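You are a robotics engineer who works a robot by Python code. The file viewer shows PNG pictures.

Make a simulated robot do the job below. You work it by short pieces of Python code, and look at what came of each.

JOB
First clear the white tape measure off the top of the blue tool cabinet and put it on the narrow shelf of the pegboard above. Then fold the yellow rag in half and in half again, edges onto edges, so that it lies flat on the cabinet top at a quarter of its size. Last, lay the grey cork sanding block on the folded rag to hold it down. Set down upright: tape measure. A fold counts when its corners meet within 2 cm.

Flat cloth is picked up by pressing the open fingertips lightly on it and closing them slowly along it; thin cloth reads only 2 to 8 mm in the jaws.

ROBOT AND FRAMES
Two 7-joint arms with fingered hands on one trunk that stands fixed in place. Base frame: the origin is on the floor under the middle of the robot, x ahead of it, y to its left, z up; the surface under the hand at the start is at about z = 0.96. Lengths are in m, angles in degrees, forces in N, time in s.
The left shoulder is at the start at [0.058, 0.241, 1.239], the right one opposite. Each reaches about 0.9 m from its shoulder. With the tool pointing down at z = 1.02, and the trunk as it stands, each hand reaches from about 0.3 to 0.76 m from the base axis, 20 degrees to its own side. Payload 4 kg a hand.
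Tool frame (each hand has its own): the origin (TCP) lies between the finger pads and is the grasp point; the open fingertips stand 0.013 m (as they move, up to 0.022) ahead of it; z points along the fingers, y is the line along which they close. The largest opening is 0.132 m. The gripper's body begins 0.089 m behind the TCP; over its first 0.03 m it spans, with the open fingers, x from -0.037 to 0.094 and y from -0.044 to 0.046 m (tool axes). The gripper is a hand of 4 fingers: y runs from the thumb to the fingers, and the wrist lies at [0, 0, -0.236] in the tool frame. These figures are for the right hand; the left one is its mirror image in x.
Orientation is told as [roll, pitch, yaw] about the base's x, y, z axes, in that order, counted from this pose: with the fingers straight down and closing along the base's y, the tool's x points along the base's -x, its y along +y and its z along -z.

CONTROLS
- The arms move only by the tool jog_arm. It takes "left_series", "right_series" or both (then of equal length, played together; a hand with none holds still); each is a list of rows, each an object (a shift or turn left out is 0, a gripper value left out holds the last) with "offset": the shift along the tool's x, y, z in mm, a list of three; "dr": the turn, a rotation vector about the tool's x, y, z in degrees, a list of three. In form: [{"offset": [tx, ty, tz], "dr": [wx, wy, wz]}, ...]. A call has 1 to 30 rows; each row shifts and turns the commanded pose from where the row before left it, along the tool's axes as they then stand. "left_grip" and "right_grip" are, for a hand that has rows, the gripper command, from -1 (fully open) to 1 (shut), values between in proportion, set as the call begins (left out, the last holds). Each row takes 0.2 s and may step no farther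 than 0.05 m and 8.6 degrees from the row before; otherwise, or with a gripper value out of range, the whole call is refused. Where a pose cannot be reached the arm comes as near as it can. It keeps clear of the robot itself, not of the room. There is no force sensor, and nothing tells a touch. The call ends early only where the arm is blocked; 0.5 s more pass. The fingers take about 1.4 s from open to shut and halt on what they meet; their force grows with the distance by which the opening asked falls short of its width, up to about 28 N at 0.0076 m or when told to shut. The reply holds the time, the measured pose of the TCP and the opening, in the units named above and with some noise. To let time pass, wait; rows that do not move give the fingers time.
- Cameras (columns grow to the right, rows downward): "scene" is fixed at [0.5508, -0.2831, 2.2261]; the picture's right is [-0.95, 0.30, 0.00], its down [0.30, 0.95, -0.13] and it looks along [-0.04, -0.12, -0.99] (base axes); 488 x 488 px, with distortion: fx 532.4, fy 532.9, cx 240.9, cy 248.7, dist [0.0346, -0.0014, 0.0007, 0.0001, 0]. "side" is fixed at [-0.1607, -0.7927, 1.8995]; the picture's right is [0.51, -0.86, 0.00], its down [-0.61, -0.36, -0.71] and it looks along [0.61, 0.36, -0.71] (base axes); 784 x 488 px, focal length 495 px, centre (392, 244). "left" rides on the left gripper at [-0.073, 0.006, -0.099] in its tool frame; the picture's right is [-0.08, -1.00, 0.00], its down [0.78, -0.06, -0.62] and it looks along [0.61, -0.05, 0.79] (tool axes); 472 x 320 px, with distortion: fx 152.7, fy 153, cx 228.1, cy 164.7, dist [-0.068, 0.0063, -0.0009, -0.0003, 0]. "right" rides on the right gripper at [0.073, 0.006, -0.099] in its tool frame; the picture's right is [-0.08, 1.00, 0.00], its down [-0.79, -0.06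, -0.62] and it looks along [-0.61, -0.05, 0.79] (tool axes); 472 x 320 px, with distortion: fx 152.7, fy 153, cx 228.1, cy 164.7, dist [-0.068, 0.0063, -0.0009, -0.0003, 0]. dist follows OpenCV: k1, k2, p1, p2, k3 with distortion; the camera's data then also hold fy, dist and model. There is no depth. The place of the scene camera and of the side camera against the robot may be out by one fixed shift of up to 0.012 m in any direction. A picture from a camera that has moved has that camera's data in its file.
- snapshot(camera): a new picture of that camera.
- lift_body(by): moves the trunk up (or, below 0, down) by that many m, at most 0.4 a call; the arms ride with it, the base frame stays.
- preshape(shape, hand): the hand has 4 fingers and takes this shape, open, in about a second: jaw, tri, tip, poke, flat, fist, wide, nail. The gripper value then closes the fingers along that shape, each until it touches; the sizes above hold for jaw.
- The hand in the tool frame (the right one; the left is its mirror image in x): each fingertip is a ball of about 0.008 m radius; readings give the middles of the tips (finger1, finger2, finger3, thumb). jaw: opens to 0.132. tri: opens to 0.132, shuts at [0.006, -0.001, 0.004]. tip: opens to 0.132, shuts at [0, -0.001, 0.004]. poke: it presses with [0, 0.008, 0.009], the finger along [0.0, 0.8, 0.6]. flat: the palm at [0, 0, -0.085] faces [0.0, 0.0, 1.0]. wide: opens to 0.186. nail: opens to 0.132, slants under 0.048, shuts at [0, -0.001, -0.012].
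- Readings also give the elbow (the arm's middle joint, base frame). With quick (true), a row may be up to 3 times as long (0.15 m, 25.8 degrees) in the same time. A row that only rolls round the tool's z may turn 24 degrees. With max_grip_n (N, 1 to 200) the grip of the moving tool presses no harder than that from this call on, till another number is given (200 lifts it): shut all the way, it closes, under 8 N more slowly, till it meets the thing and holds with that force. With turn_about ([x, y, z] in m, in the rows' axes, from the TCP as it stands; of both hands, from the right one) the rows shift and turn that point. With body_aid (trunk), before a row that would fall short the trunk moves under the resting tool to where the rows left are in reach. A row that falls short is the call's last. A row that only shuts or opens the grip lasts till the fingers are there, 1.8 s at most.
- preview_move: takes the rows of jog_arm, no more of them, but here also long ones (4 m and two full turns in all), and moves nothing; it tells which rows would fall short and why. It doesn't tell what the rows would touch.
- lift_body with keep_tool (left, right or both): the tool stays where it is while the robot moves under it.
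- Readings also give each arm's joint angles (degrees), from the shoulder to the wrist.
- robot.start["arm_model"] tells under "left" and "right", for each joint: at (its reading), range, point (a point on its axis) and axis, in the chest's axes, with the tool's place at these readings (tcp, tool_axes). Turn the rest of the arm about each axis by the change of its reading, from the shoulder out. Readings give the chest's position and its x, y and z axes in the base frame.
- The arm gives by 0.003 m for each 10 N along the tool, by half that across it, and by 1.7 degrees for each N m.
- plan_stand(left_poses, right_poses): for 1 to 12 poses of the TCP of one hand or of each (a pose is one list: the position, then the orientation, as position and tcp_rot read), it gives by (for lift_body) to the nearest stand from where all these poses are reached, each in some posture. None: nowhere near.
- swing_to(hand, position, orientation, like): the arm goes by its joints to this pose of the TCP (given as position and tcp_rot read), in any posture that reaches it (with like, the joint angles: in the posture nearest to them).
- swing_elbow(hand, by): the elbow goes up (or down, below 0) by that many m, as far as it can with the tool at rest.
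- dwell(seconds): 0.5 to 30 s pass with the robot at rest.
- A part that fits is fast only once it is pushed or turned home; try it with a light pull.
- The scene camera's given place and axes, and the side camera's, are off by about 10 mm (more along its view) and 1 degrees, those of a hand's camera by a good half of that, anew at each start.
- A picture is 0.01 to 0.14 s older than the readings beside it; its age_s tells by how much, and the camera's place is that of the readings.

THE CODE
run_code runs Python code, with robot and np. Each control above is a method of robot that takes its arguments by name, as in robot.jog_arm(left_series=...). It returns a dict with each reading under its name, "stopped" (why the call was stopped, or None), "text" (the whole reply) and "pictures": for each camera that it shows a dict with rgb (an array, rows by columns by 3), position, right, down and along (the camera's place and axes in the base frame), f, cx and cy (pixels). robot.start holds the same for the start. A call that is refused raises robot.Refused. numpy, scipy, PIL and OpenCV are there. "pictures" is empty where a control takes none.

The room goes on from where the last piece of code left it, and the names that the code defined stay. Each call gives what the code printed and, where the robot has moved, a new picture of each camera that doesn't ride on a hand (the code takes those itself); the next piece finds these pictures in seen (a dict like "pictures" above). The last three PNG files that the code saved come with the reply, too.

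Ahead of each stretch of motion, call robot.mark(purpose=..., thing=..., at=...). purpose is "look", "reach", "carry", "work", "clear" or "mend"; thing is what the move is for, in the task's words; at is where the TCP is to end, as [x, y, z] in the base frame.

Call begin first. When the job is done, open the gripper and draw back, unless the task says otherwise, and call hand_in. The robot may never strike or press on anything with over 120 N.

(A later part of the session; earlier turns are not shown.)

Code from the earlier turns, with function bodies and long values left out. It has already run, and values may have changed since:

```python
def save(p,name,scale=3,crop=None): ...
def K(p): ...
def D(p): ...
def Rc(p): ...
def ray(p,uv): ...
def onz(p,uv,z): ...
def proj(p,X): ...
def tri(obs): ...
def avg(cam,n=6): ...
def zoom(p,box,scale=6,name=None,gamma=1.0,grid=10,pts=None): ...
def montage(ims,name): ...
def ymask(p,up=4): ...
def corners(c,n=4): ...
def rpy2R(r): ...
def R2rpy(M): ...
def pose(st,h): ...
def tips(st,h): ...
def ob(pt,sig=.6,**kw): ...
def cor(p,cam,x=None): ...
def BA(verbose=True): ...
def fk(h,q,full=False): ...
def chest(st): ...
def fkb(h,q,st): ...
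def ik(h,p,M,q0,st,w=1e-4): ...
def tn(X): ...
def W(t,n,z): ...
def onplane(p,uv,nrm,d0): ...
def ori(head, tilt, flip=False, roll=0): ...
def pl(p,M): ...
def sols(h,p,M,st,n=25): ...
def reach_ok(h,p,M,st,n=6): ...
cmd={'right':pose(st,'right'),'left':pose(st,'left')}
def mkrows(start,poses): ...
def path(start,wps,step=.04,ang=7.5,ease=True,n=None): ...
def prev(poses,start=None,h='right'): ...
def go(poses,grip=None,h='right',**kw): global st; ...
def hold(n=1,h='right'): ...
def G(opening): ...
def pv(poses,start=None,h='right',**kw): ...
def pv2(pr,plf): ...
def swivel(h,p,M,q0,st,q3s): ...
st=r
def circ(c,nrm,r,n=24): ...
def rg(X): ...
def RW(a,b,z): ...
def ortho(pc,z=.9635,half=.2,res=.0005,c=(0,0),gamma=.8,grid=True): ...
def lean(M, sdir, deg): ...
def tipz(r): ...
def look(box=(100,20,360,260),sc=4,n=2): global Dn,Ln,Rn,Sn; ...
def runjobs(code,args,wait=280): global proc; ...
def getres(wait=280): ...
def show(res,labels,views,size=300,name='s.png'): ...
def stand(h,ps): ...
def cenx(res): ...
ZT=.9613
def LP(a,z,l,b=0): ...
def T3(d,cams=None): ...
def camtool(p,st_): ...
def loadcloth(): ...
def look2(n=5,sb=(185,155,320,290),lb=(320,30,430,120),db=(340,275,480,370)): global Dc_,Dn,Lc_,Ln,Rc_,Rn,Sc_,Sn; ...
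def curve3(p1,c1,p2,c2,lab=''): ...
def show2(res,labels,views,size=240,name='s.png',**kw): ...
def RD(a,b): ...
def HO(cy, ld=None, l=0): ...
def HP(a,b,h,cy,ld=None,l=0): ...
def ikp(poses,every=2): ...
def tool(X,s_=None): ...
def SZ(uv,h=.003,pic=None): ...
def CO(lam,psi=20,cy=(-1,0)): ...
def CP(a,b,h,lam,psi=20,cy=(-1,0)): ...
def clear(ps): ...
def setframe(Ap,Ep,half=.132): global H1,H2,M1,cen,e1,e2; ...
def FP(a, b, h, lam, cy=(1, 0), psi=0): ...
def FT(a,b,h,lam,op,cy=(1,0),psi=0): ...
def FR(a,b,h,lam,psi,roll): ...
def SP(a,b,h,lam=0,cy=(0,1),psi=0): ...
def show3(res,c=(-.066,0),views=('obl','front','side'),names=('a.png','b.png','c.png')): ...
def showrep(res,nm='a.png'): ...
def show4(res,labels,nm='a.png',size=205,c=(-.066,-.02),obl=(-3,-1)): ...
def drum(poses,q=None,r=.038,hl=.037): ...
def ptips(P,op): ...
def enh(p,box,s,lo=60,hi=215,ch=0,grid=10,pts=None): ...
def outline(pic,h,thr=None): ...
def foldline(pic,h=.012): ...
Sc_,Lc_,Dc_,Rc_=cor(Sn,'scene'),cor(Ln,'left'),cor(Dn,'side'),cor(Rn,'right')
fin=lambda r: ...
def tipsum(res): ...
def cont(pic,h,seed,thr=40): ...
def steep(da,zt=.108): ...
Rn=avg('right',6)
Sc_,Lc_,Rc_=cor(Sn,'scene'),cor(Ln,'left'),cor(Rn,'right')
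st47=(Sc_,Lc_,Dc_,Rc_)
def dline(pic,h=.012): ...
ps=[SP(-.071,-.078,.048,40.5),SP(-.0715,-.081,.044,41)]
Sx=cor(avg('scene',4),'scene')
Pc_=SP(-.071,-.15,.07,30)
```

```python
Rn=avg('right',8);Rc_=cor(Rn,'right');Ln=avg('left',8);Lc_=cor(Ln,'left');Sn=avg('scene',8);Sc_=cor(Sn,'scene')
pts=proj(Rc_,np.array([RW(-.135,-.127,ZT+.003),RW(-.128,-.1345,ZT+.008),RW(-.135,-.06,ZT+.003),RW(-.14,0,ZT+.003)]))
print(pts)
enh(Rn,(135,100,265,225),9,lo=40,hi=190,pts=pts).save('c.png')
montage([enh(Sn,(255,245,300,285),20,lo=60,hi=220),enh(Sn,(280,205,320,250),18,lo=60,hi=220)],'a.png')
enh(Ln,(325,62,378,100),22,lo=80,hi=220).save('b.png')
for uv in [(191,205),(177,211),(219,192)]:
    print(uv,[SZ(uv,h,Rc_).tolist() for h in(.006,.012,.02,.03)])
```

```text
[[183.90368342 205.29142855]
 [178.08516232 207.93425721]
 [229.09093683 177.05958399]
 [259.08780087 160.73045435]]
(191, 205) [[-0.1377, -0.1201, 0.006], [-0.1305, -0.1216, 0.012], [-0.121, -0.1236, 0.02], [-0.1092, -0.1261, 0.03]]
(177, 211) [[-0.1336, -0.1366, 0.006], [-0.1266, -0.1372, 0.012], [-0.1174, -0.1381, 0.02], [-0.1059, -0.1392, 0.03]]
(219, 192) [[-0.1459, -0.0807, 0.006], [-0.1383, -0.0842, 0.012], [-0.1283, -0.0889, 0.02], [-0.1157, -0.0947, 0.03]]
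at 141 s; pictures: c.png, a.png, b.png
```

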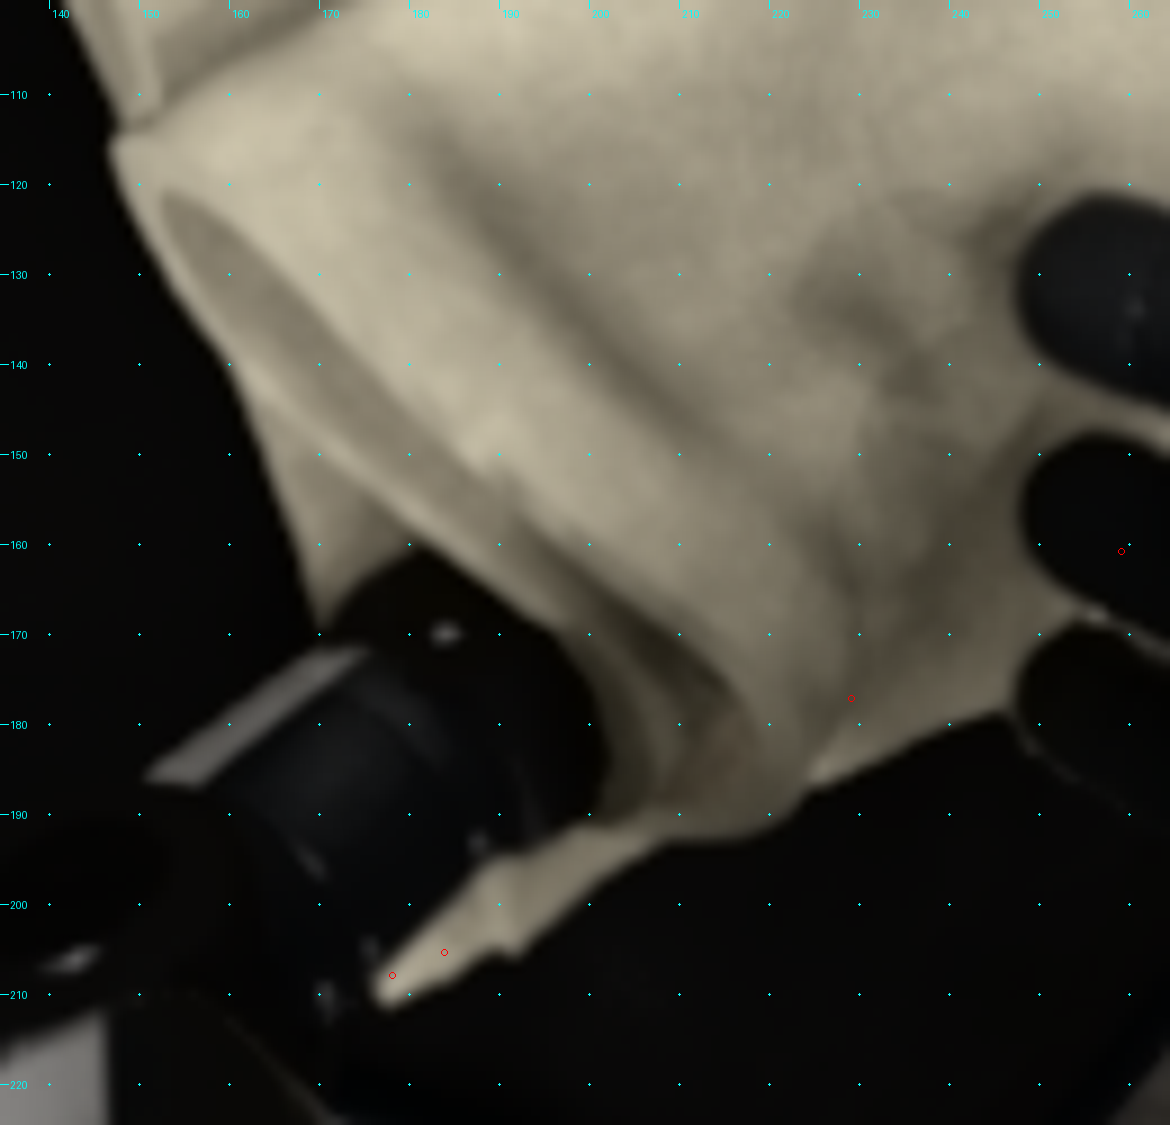

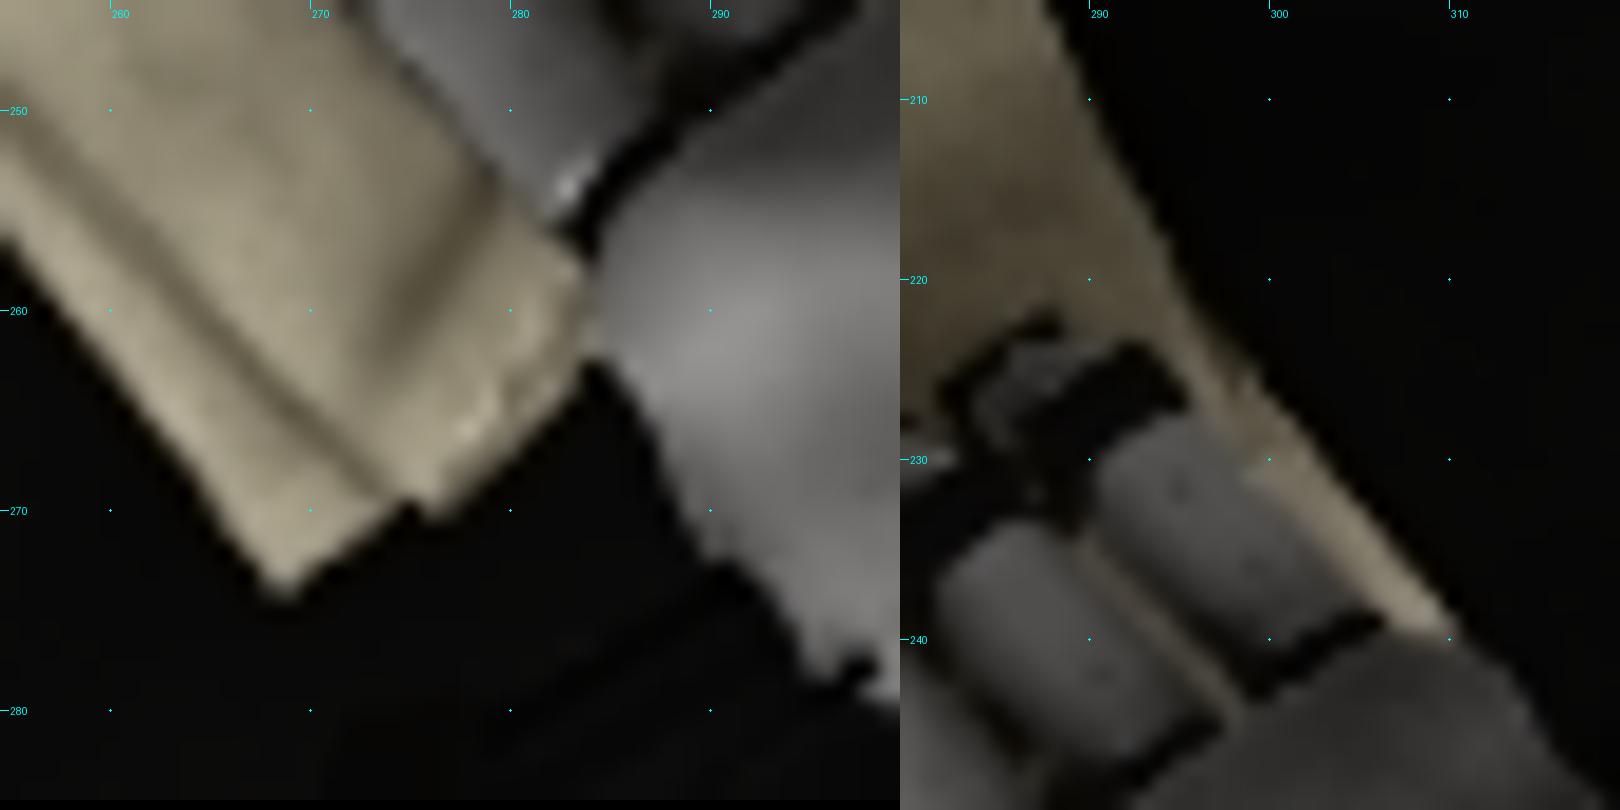

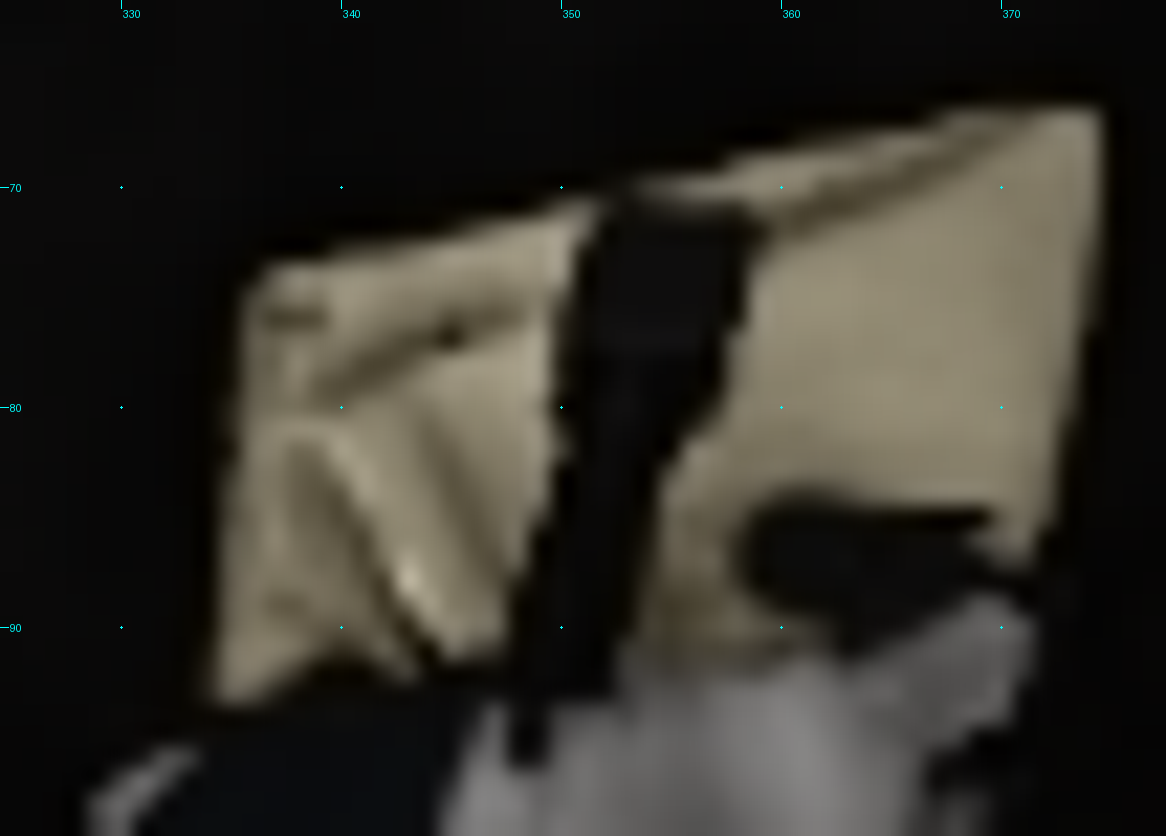

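```python
wps=[SP(-.0715,-.100,.042,37),SP(-.0715,-.118,.0385,34),SP(-.0715,-.130,.038,31)]
ps=path(cmd['right'],wps,step=.010,ang=3)
print(len(ps),pv(ps));print([ptips(p,.028)[[1,3],1:].tolist() for p in wps])
r=go(ps)
print((np.array(tipz(st))-[0,0,ZT]).round(4))
look2(sb=(215,175,335,295),lb=(315,50,405,135),db=(330,265,450,375))
zoom(Rn,(100,30,370,240),5,'c.png',gamma=.8,grid=10)
print(foldline(Sc_))
```

```text
7 every row is in reach
[[[-0.0794, 0.0512], [-0.1152, 0.0256]], [[-0.097, 0.0467], [-0.134, 0.0229]], [[-0.1086, 0.045], [-0.1468, 0.0232]]]
t 142.6 stopped None pos [ 0.38   -0.3842  1.    ] err mm [-0.5 -0.9  0.7] rot err [-0.2  0.   0.1] open 0.0277 q [105.3, 68.2, 67.0, 139.2, -113.6, -104.4, 141.8] elbow [0.2101, -0.5484, 1.2624] chest [0.0388, 0.0003, 1.238]
[[-0.0499 -0.1074  0.0454]
 [-0.0719 -0.1075  0.0462]
 [-0.095  -0.1078  0.0454]
 [-0.072  -0.1482  0.0229]]
[(-0.135, 0.005), (-0.12, 0.0041), (-0.1, 0.004), (-0.08, 0.0039), (-0.06, 0.0035), (-0.04, 0.0029), (-0.02, 0.0023), (-0.01, 0.0019)]
at 143 s; pictures: scene, side, a.png, b.png, c.png
```

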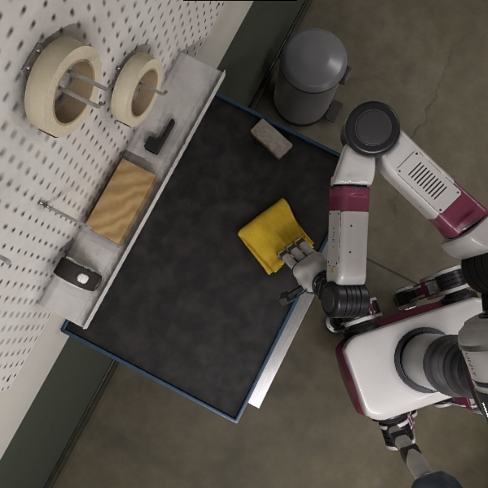

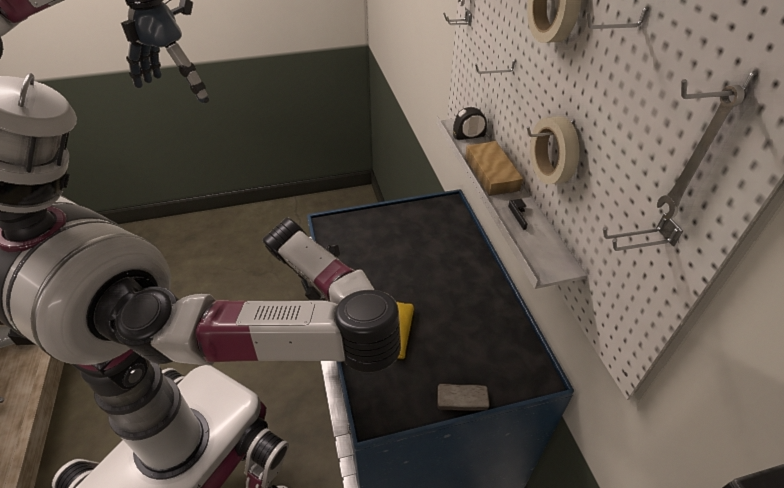

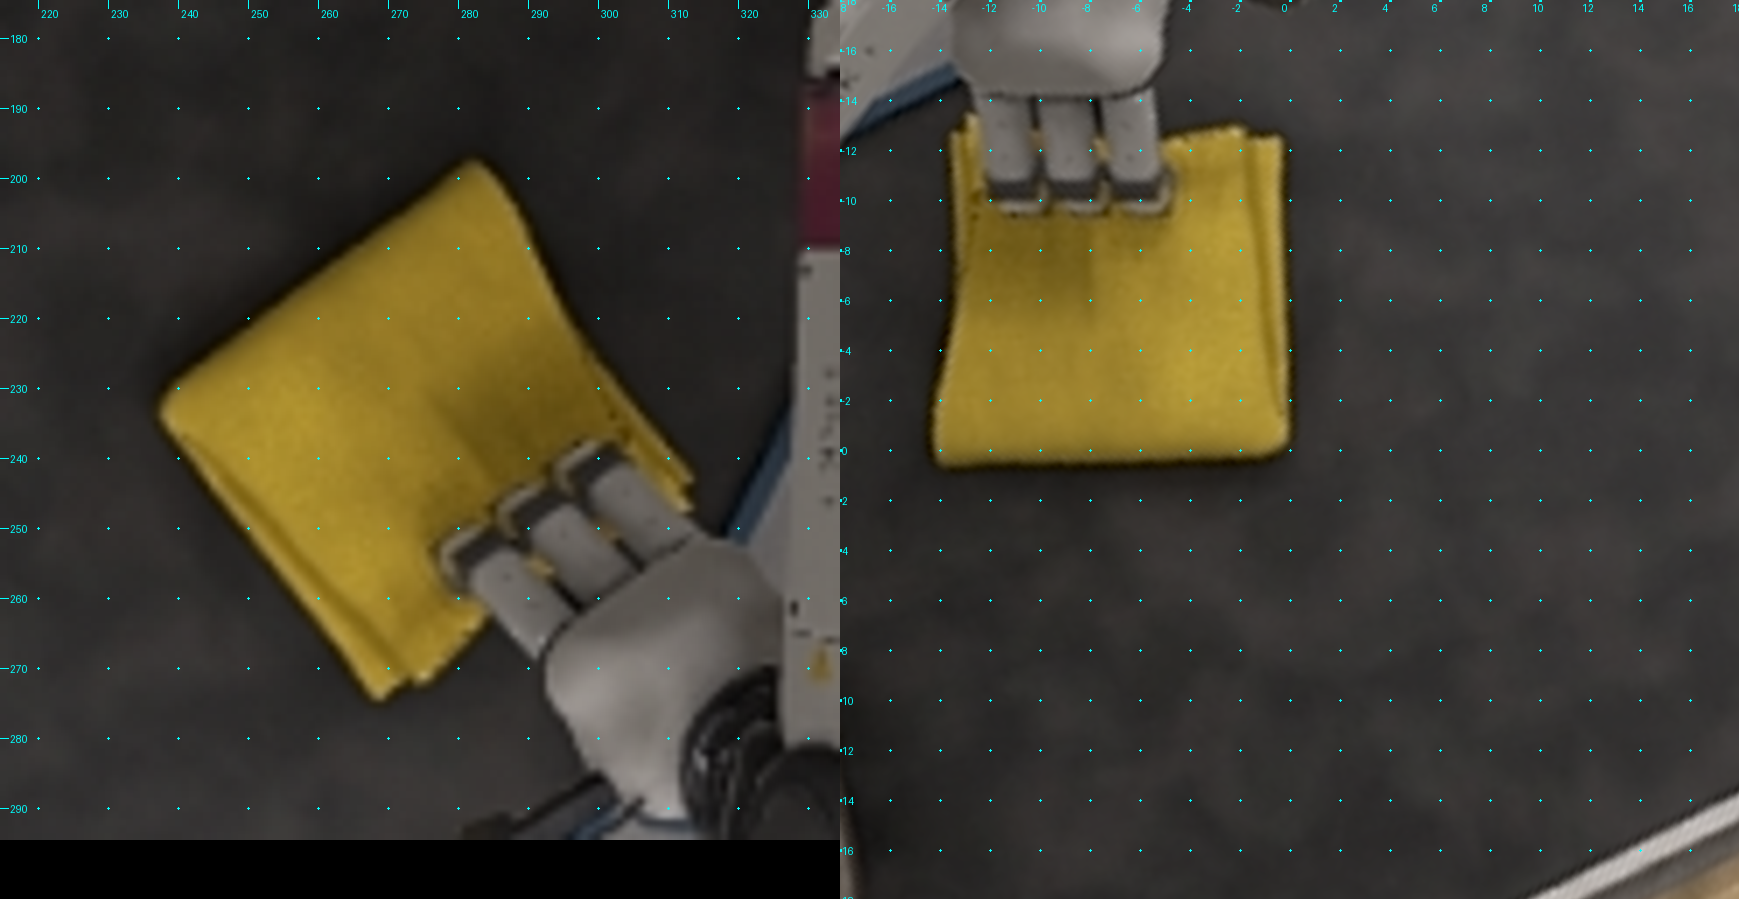

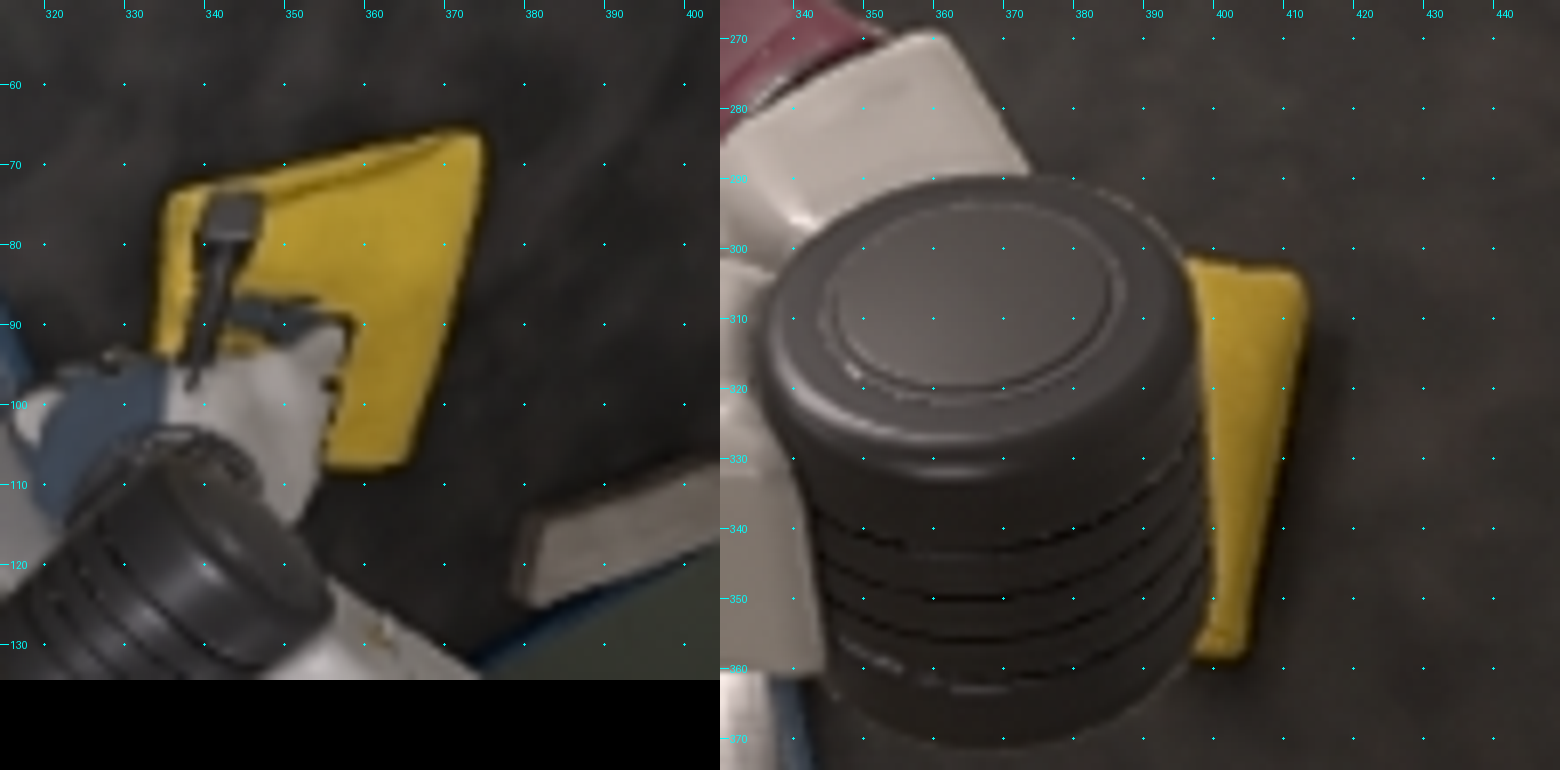

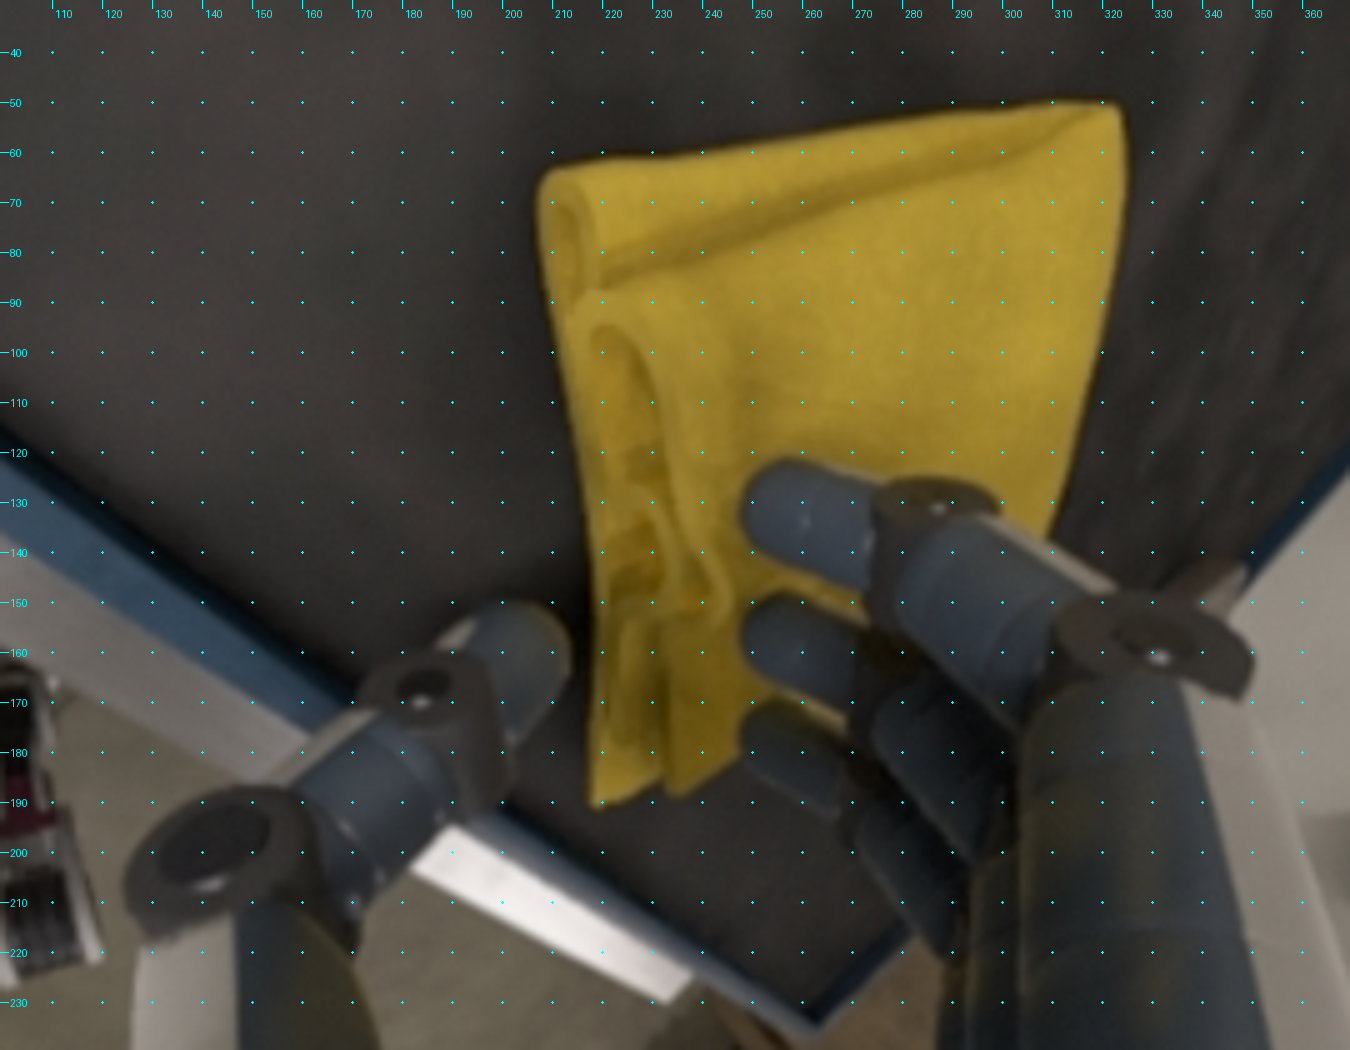

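```python
Rn=avg('right',14);Rc_=cor(Rn,'right');Ln=avg('left',8);Lc_=cor(Ln,'left');Sn=avg('scene',10);Sc_=cor(Sn,'scene')
st48=(Sc_,Lc_,Dc_,Rc_)
pts=proj(Rc_,np.array([RW(-.135,-.127,ZT+.003),RW(-.128,-.1345,ZT+.008),RW(-.006,-.124,ZT+.008)]))
print(pts)
montage([enh(Rn,(200,55,260,130),14,lo=90,hi=200,pts=pts),enh(Rn,(205,120,260,198),14,lo=50,hi=175,pts=pts)],'c.png')
montage([enh(Sn,(255,245,300,285),20,lo=60,hi=220),enh(Sn,(285,215,320,255),20,lo=60,hi=220)],'a.png')
for uv in [(234.5,188),(223,178.5),(218.5,190.5),(245,152),(235,149),(218,90),(211,65)]:
    print(uv,[SZ(uv,h,Rc_).tolist() for h in(.008,.014,.02,.03,.04)])
```

```text
[[222.55910393 186.46711851]
 [218.57937744 187.55684393]
 [213.46098095  62.05883673]]
(234.5, 188) [[-0.142, -0.113, 0.008], [-0.1345, -0.1166, 0.014], [-0.1271, -0.1202, 0.02], [-0.1146, -0.1262, 0.03], [-0.1022, -0.1322, 0.04]]
(223, 178.5) [[-0.1175, -0.1275, 0.008], [-0.1113, -0.1303, 0.014], [-0.1051, -0.1331, 0.02], [-0.0948, -0.1379, 0.03], [-0.0845, -0.1426, 0.04]]
(218.5, 190.5) [[-0.1326, -0.1352, 0.008], [-0.1256, -0.1376, 0.014], [-0.1187, -0.14, 0.02], [-0.1071, -0.1441, 0.03], [-0.0954, -0.1482, 0.04]]
(245, 152) [[-0.094, -0.0966, 0.008], [-0.0891, -0.101, 0.014], [-0.0841, -0.1055, 0.02], [-0.0759, -0.1129, 0.03], [-0.0676, -0.1203, 0.04]]
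(235, 149) [[-0.0851, -0.1095, 0.008], [-0.0806, -0.1133, 0.014], [-0.0761, -0.1171, 0.02], [-0.0686, -0.1234, 0.03], [-0.0611, -0.1297, 0.04]]
(218, 90) [[-0.0252, -0.1226, 0.008], [-0.0238, -0.1257, 0.014], [-0.0225, -0.1288, 0.02], [-0.0202, -0.1339, 0.03], [-0.0179, -0.1391, 0.04]]
(211, 65) [[-0.0076, -0.1262, 0.008], [-0.0072, -0.1291, 0.014], [-0.0067, -0.132, 0.02], [-0.006, -0.1369, 0.03], [-0.0052, -0.1417, 0.04]]
at 143 s; pictures: c.png, a.png
```

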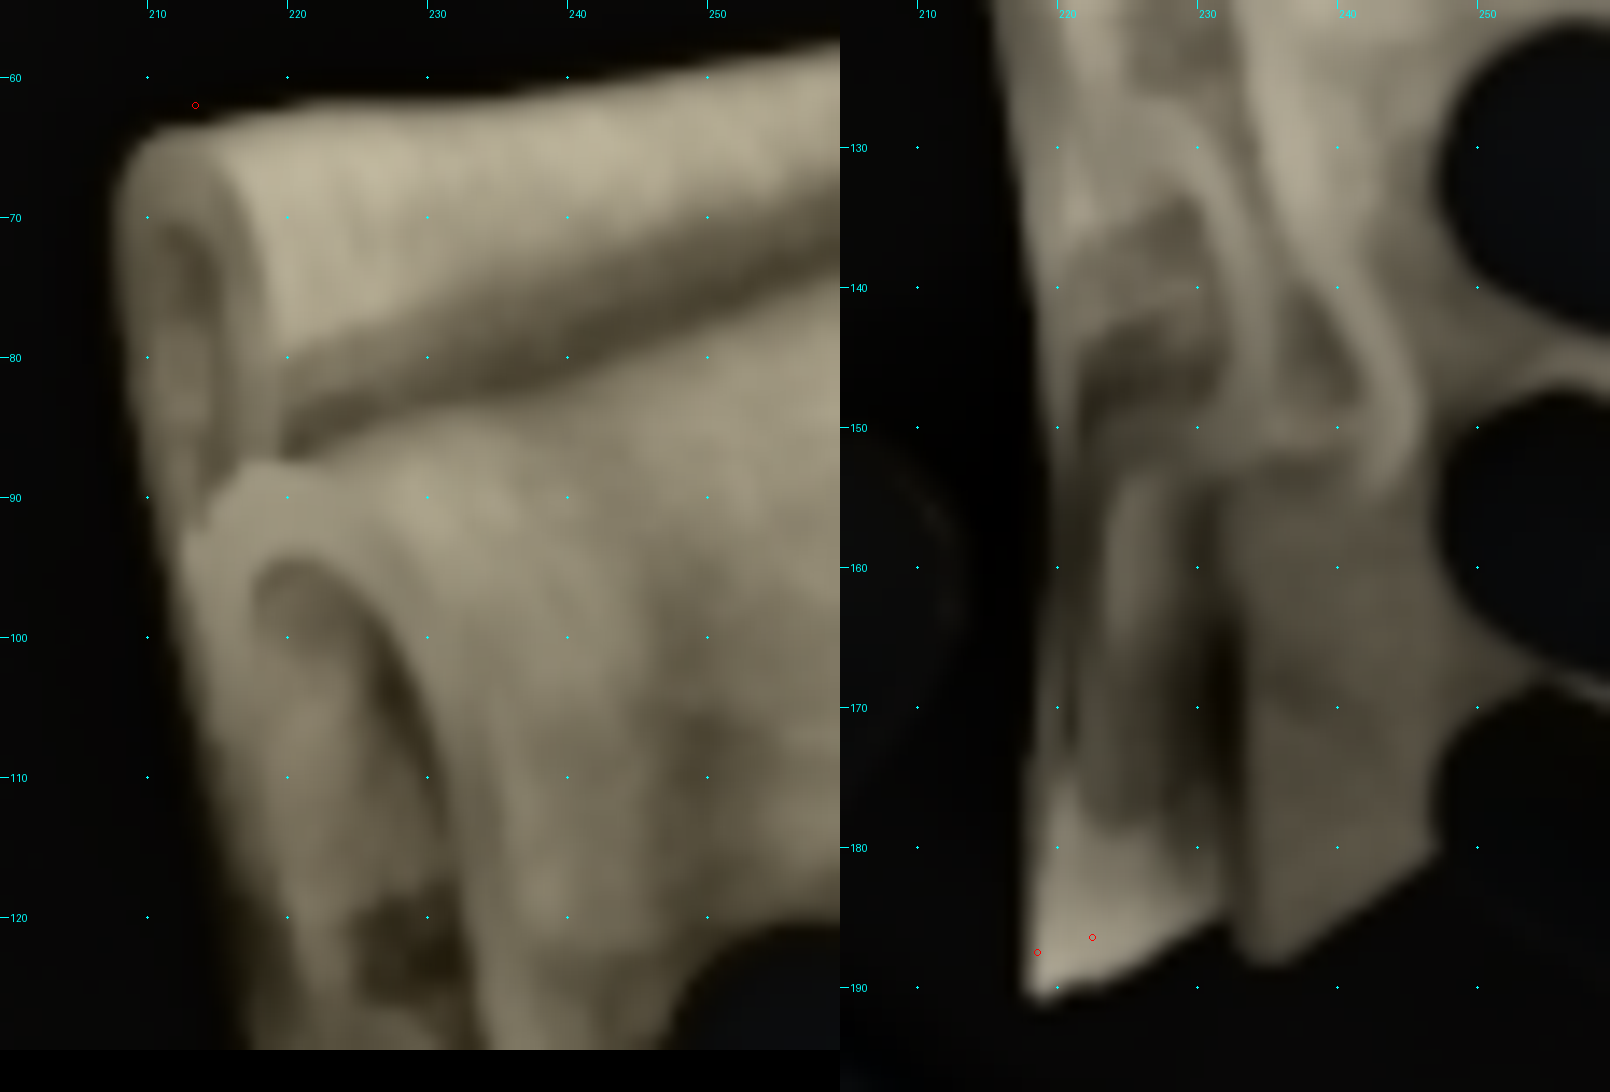

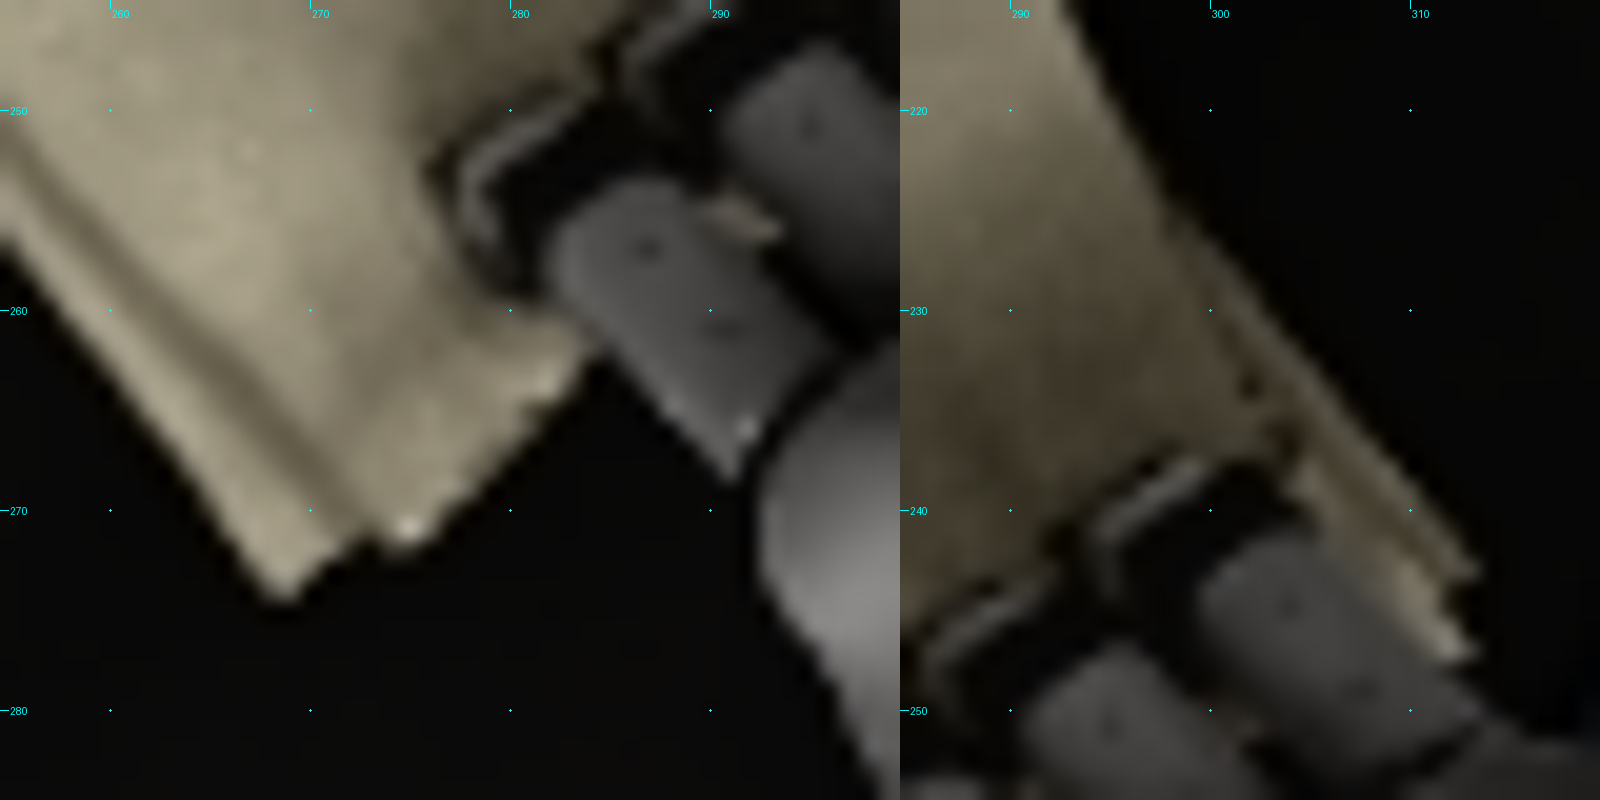

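```python
def TT(a,b,h,lam,op=.028,psi=0):
    _,M=SP(0,0,0,lam,psi=psi);return (RW(a,b,ZT+h)-M@np.array([0,-op/2-.009,.004]),M)
Pp=TT(-.0705,-.108,.0255,29)
robot.mark(purpose='work',thing='yellow rag: pat the ridge flat',at=[float(x) for x in Pp[0]])
wps=[TT(-.0712,-.145,.042,31),TT(-.071,-.126,.054,30),TT(-.0705,-.109,.048,29),TT(-.0705,-.108,.036,29),Pp]
ps=path(cmd['right'],wps,step=.011,ang=3)
print(len(ps),pv(ps))
r=go(ps)
print((np.array(tipz(st))-[0,0,ZT]).round(4))
look2(sb=(215,175,335,295),lb=(315,50,405,135),db=(330,265,450,375))
zoom(Rn,(100,30,370,240),5,'c.png',gamma=.8,grid=10)
print(foldline(Sc_))
```

```text
10 every row is in reach
t 144.9 stopped None pos [ 0.3953 -0.4198  1.002 ] err mm [1.5 1.4 0.6] rot err [0.1 0.  0.1] open 0.0277 q [108.3, 75.0, 65.9, 135.1, -114.5, -100.5, 131.0] elbow [0.1732, -0.5642, 1.2592] chest [0.0387, 0.0003, 1.238]
[[-0.0463 -0.0686  0.0465]
 [-0.0683 -0.0686  0.0473]
 [-0.0914 -0.069   0.0465]
 [-0.0684 -0.1102  0.0257]]
[(-0.135, 0.0055), (-0.12, 0.0049), (-0.1, 0.0055), (-0.08, 0.0055), (-0.06, 0.005), (-0.04, 0.004), (-0.02, 0.0031), (-0.01, 0.0026)]
at 145 s; pictures: scene, side, a.png, b.png, c.png
```

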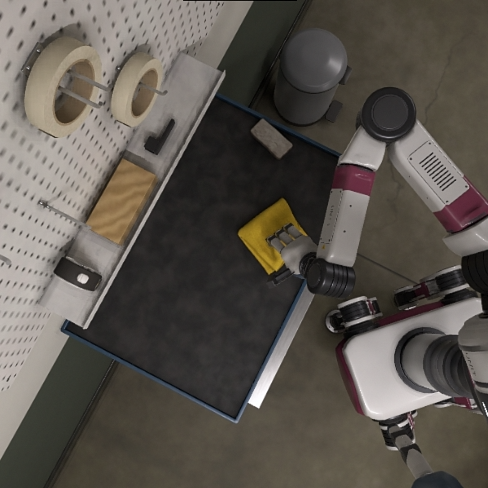

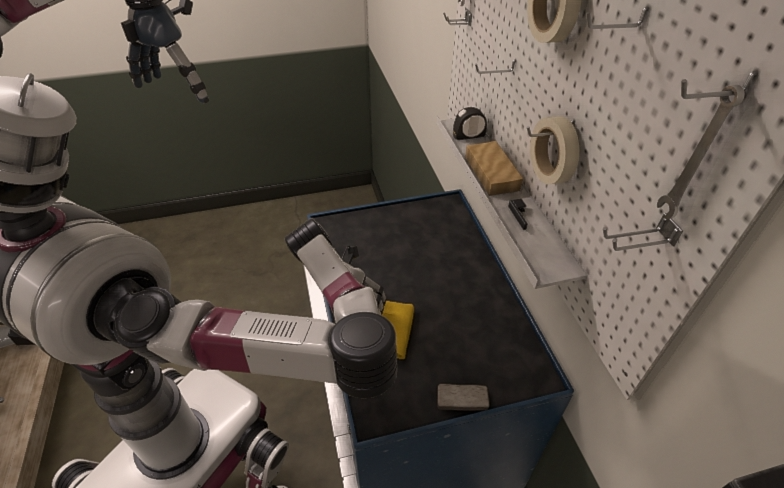

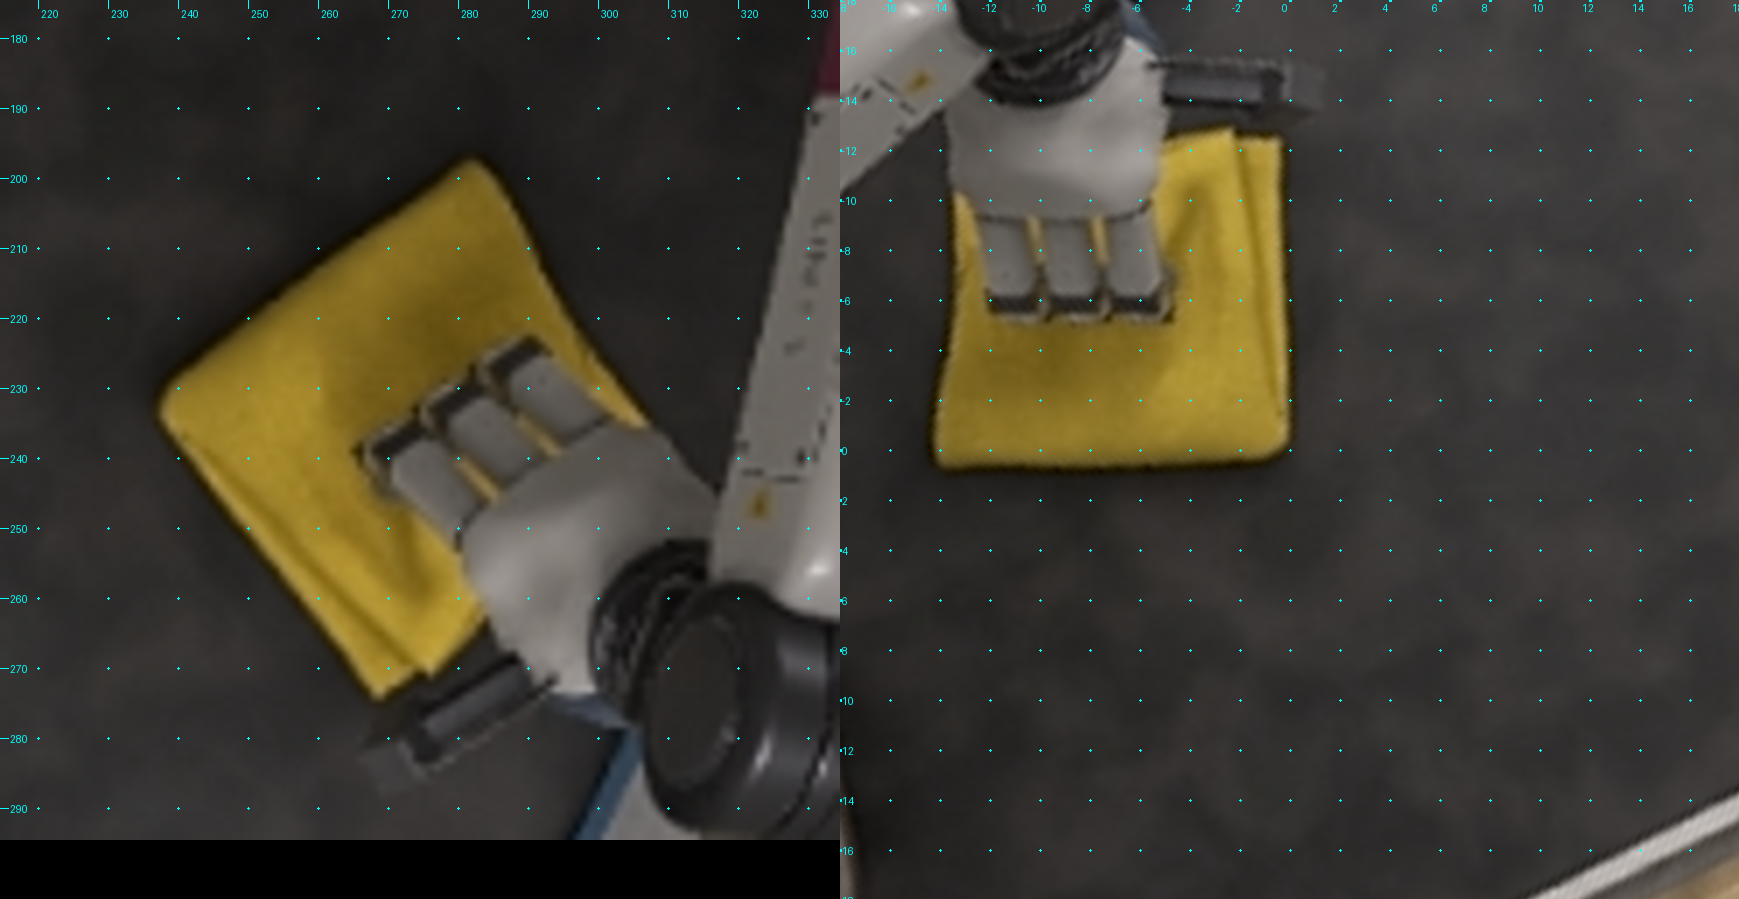

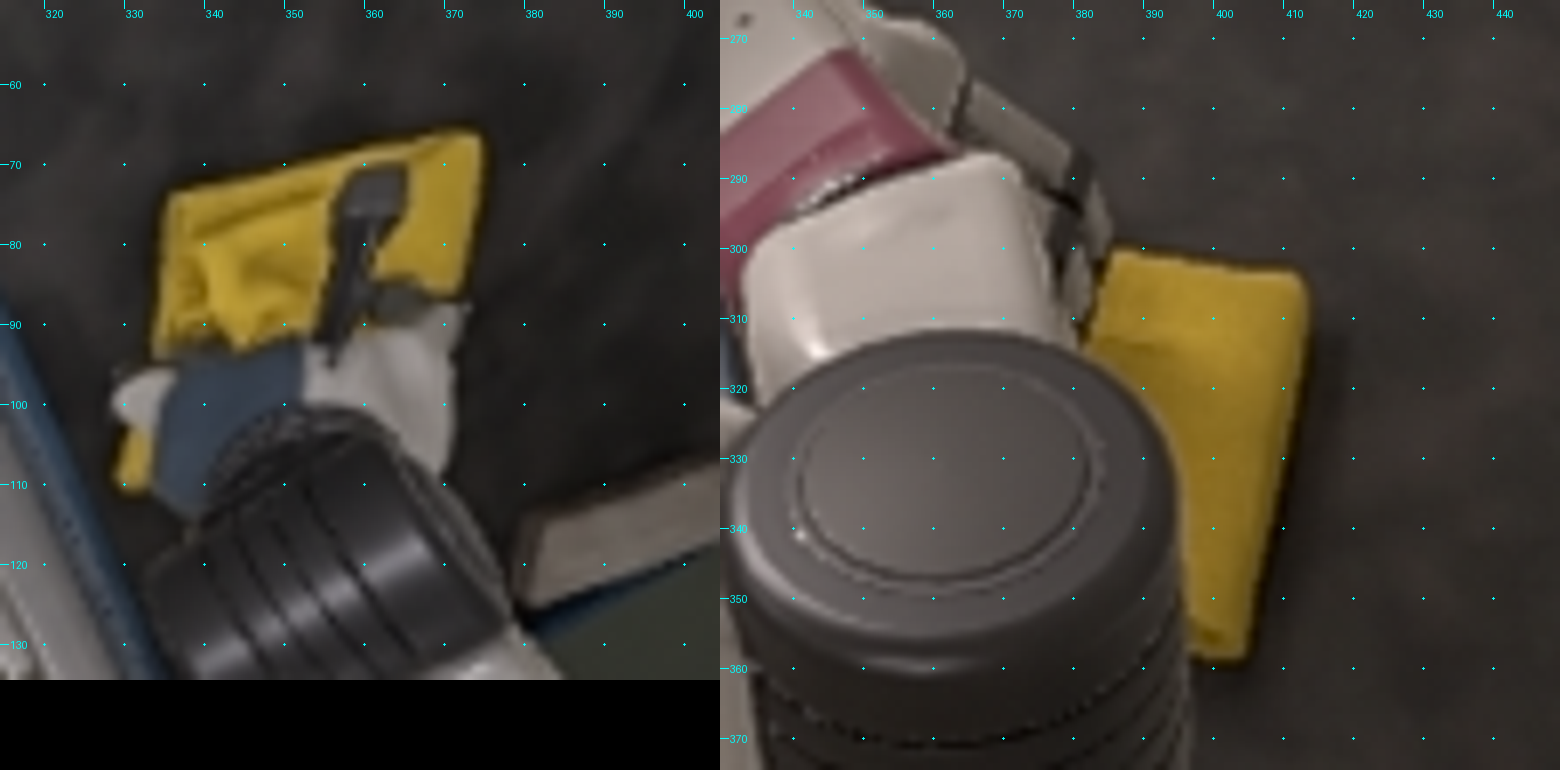

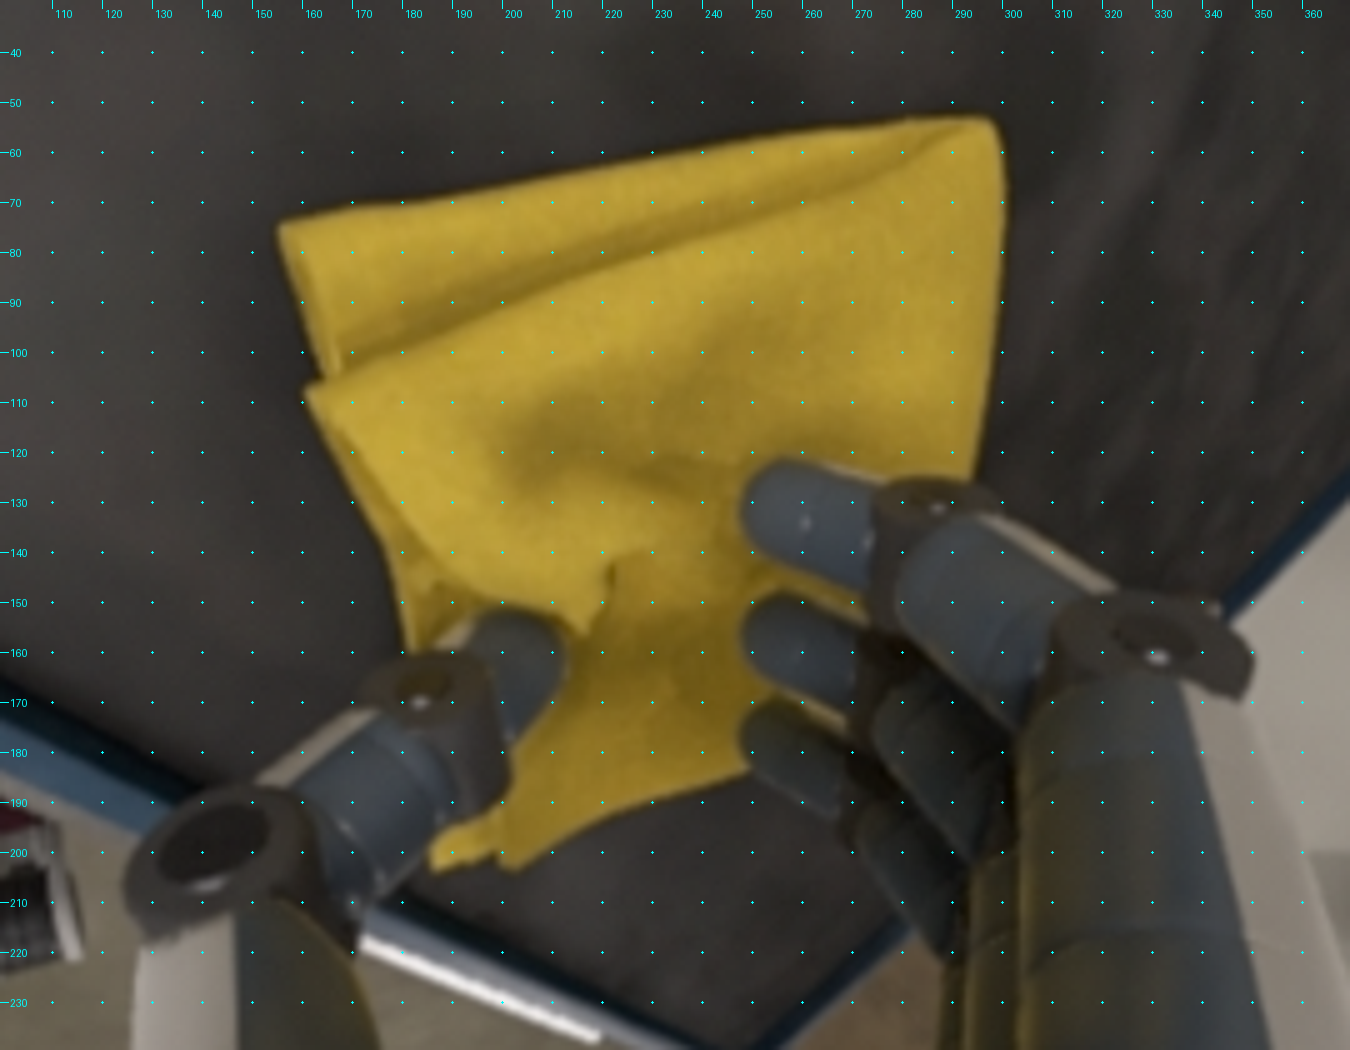

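```python
Rn=avg('right',14);Rc_=cor(Rn,'right');Ln=avg('left',12);Lc_=cor(Ln,'left');Sn=avg('scene',10);Sc_=cor(Sn,'scene');Dn=avg('side',8);Dc_=cor(Dn,'side')
st49=(Sc_,Lc_,Dc_,Rc_)
enh(Rn,(150,90,260,210),10,lo=60,hi=205).save('c.png')
montage([enh(Ln,(325,62,365,102),22,lo=80,hi=220),enh(Sn,(255,235,300,280),20,lo=60,hi=220)],'a.png')
for uv in [(201,202.5),(187,203),(216,155),(221,143),(162,107.5),(200,135)]:
    print(uv,[SZ(uv,h,Rc_).tolist() for h in(.008,.014,.02,.03,.04)])
```

```text
(201, 202.5) [[-0.1409, -0.1215, 0.008], [-0.1337, -0.1225, 0.014], [-0.1266, -0.1234, 0.02], [-0.1148, -0.1249, 0.03], [-0.1029, -0.1265, 0.04]]
(187, 203) [[-0.1316, -0.1365, 0.008], [-0.125, -0.1367, 0.014], [-0.1183, -0.1369, 0.02], [-0.1072, -0.1372, 0.03], [-0.0961, -0.1375, 0.04]]
(216, 155) [[-0.084, -0.0941, 0.008], [-0.0797, -0.0964, 0.014], [-0.0754, -0.0987, 0.02], [-0.0683, -0.1025, 0.03], [-0.0612, -0.1063, 0.04]]
(221, 143) [[-0.0726, -0.0871, 0.008], [-0.0689, -0.0897, 0.014], [-0.0651, -0.0924, 0.02], [-0.059, -0.0968, 0.03], [-0.0528, -0.1012, 0.04]]
(162, 107.5) [[-0.0284, -0.13, 0.008], [-0.0269, -0.1305, 0.014], [-0.0254, -0.131, 0.02], [-0.0229, -0.1319, 0.03], [-0.0204, -0.1327, 0.04]]
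(200, 135) [[-0.0579, -0.1063, 0.008], [-0.0549, -0.108, 0.014], [-0.0519, -0.1097, 0.02], [-0.047, -0.1125, 0.03], [-0.042, -0.1153, 0.04]]
at 145 s; pictures: c.png, a.png
```

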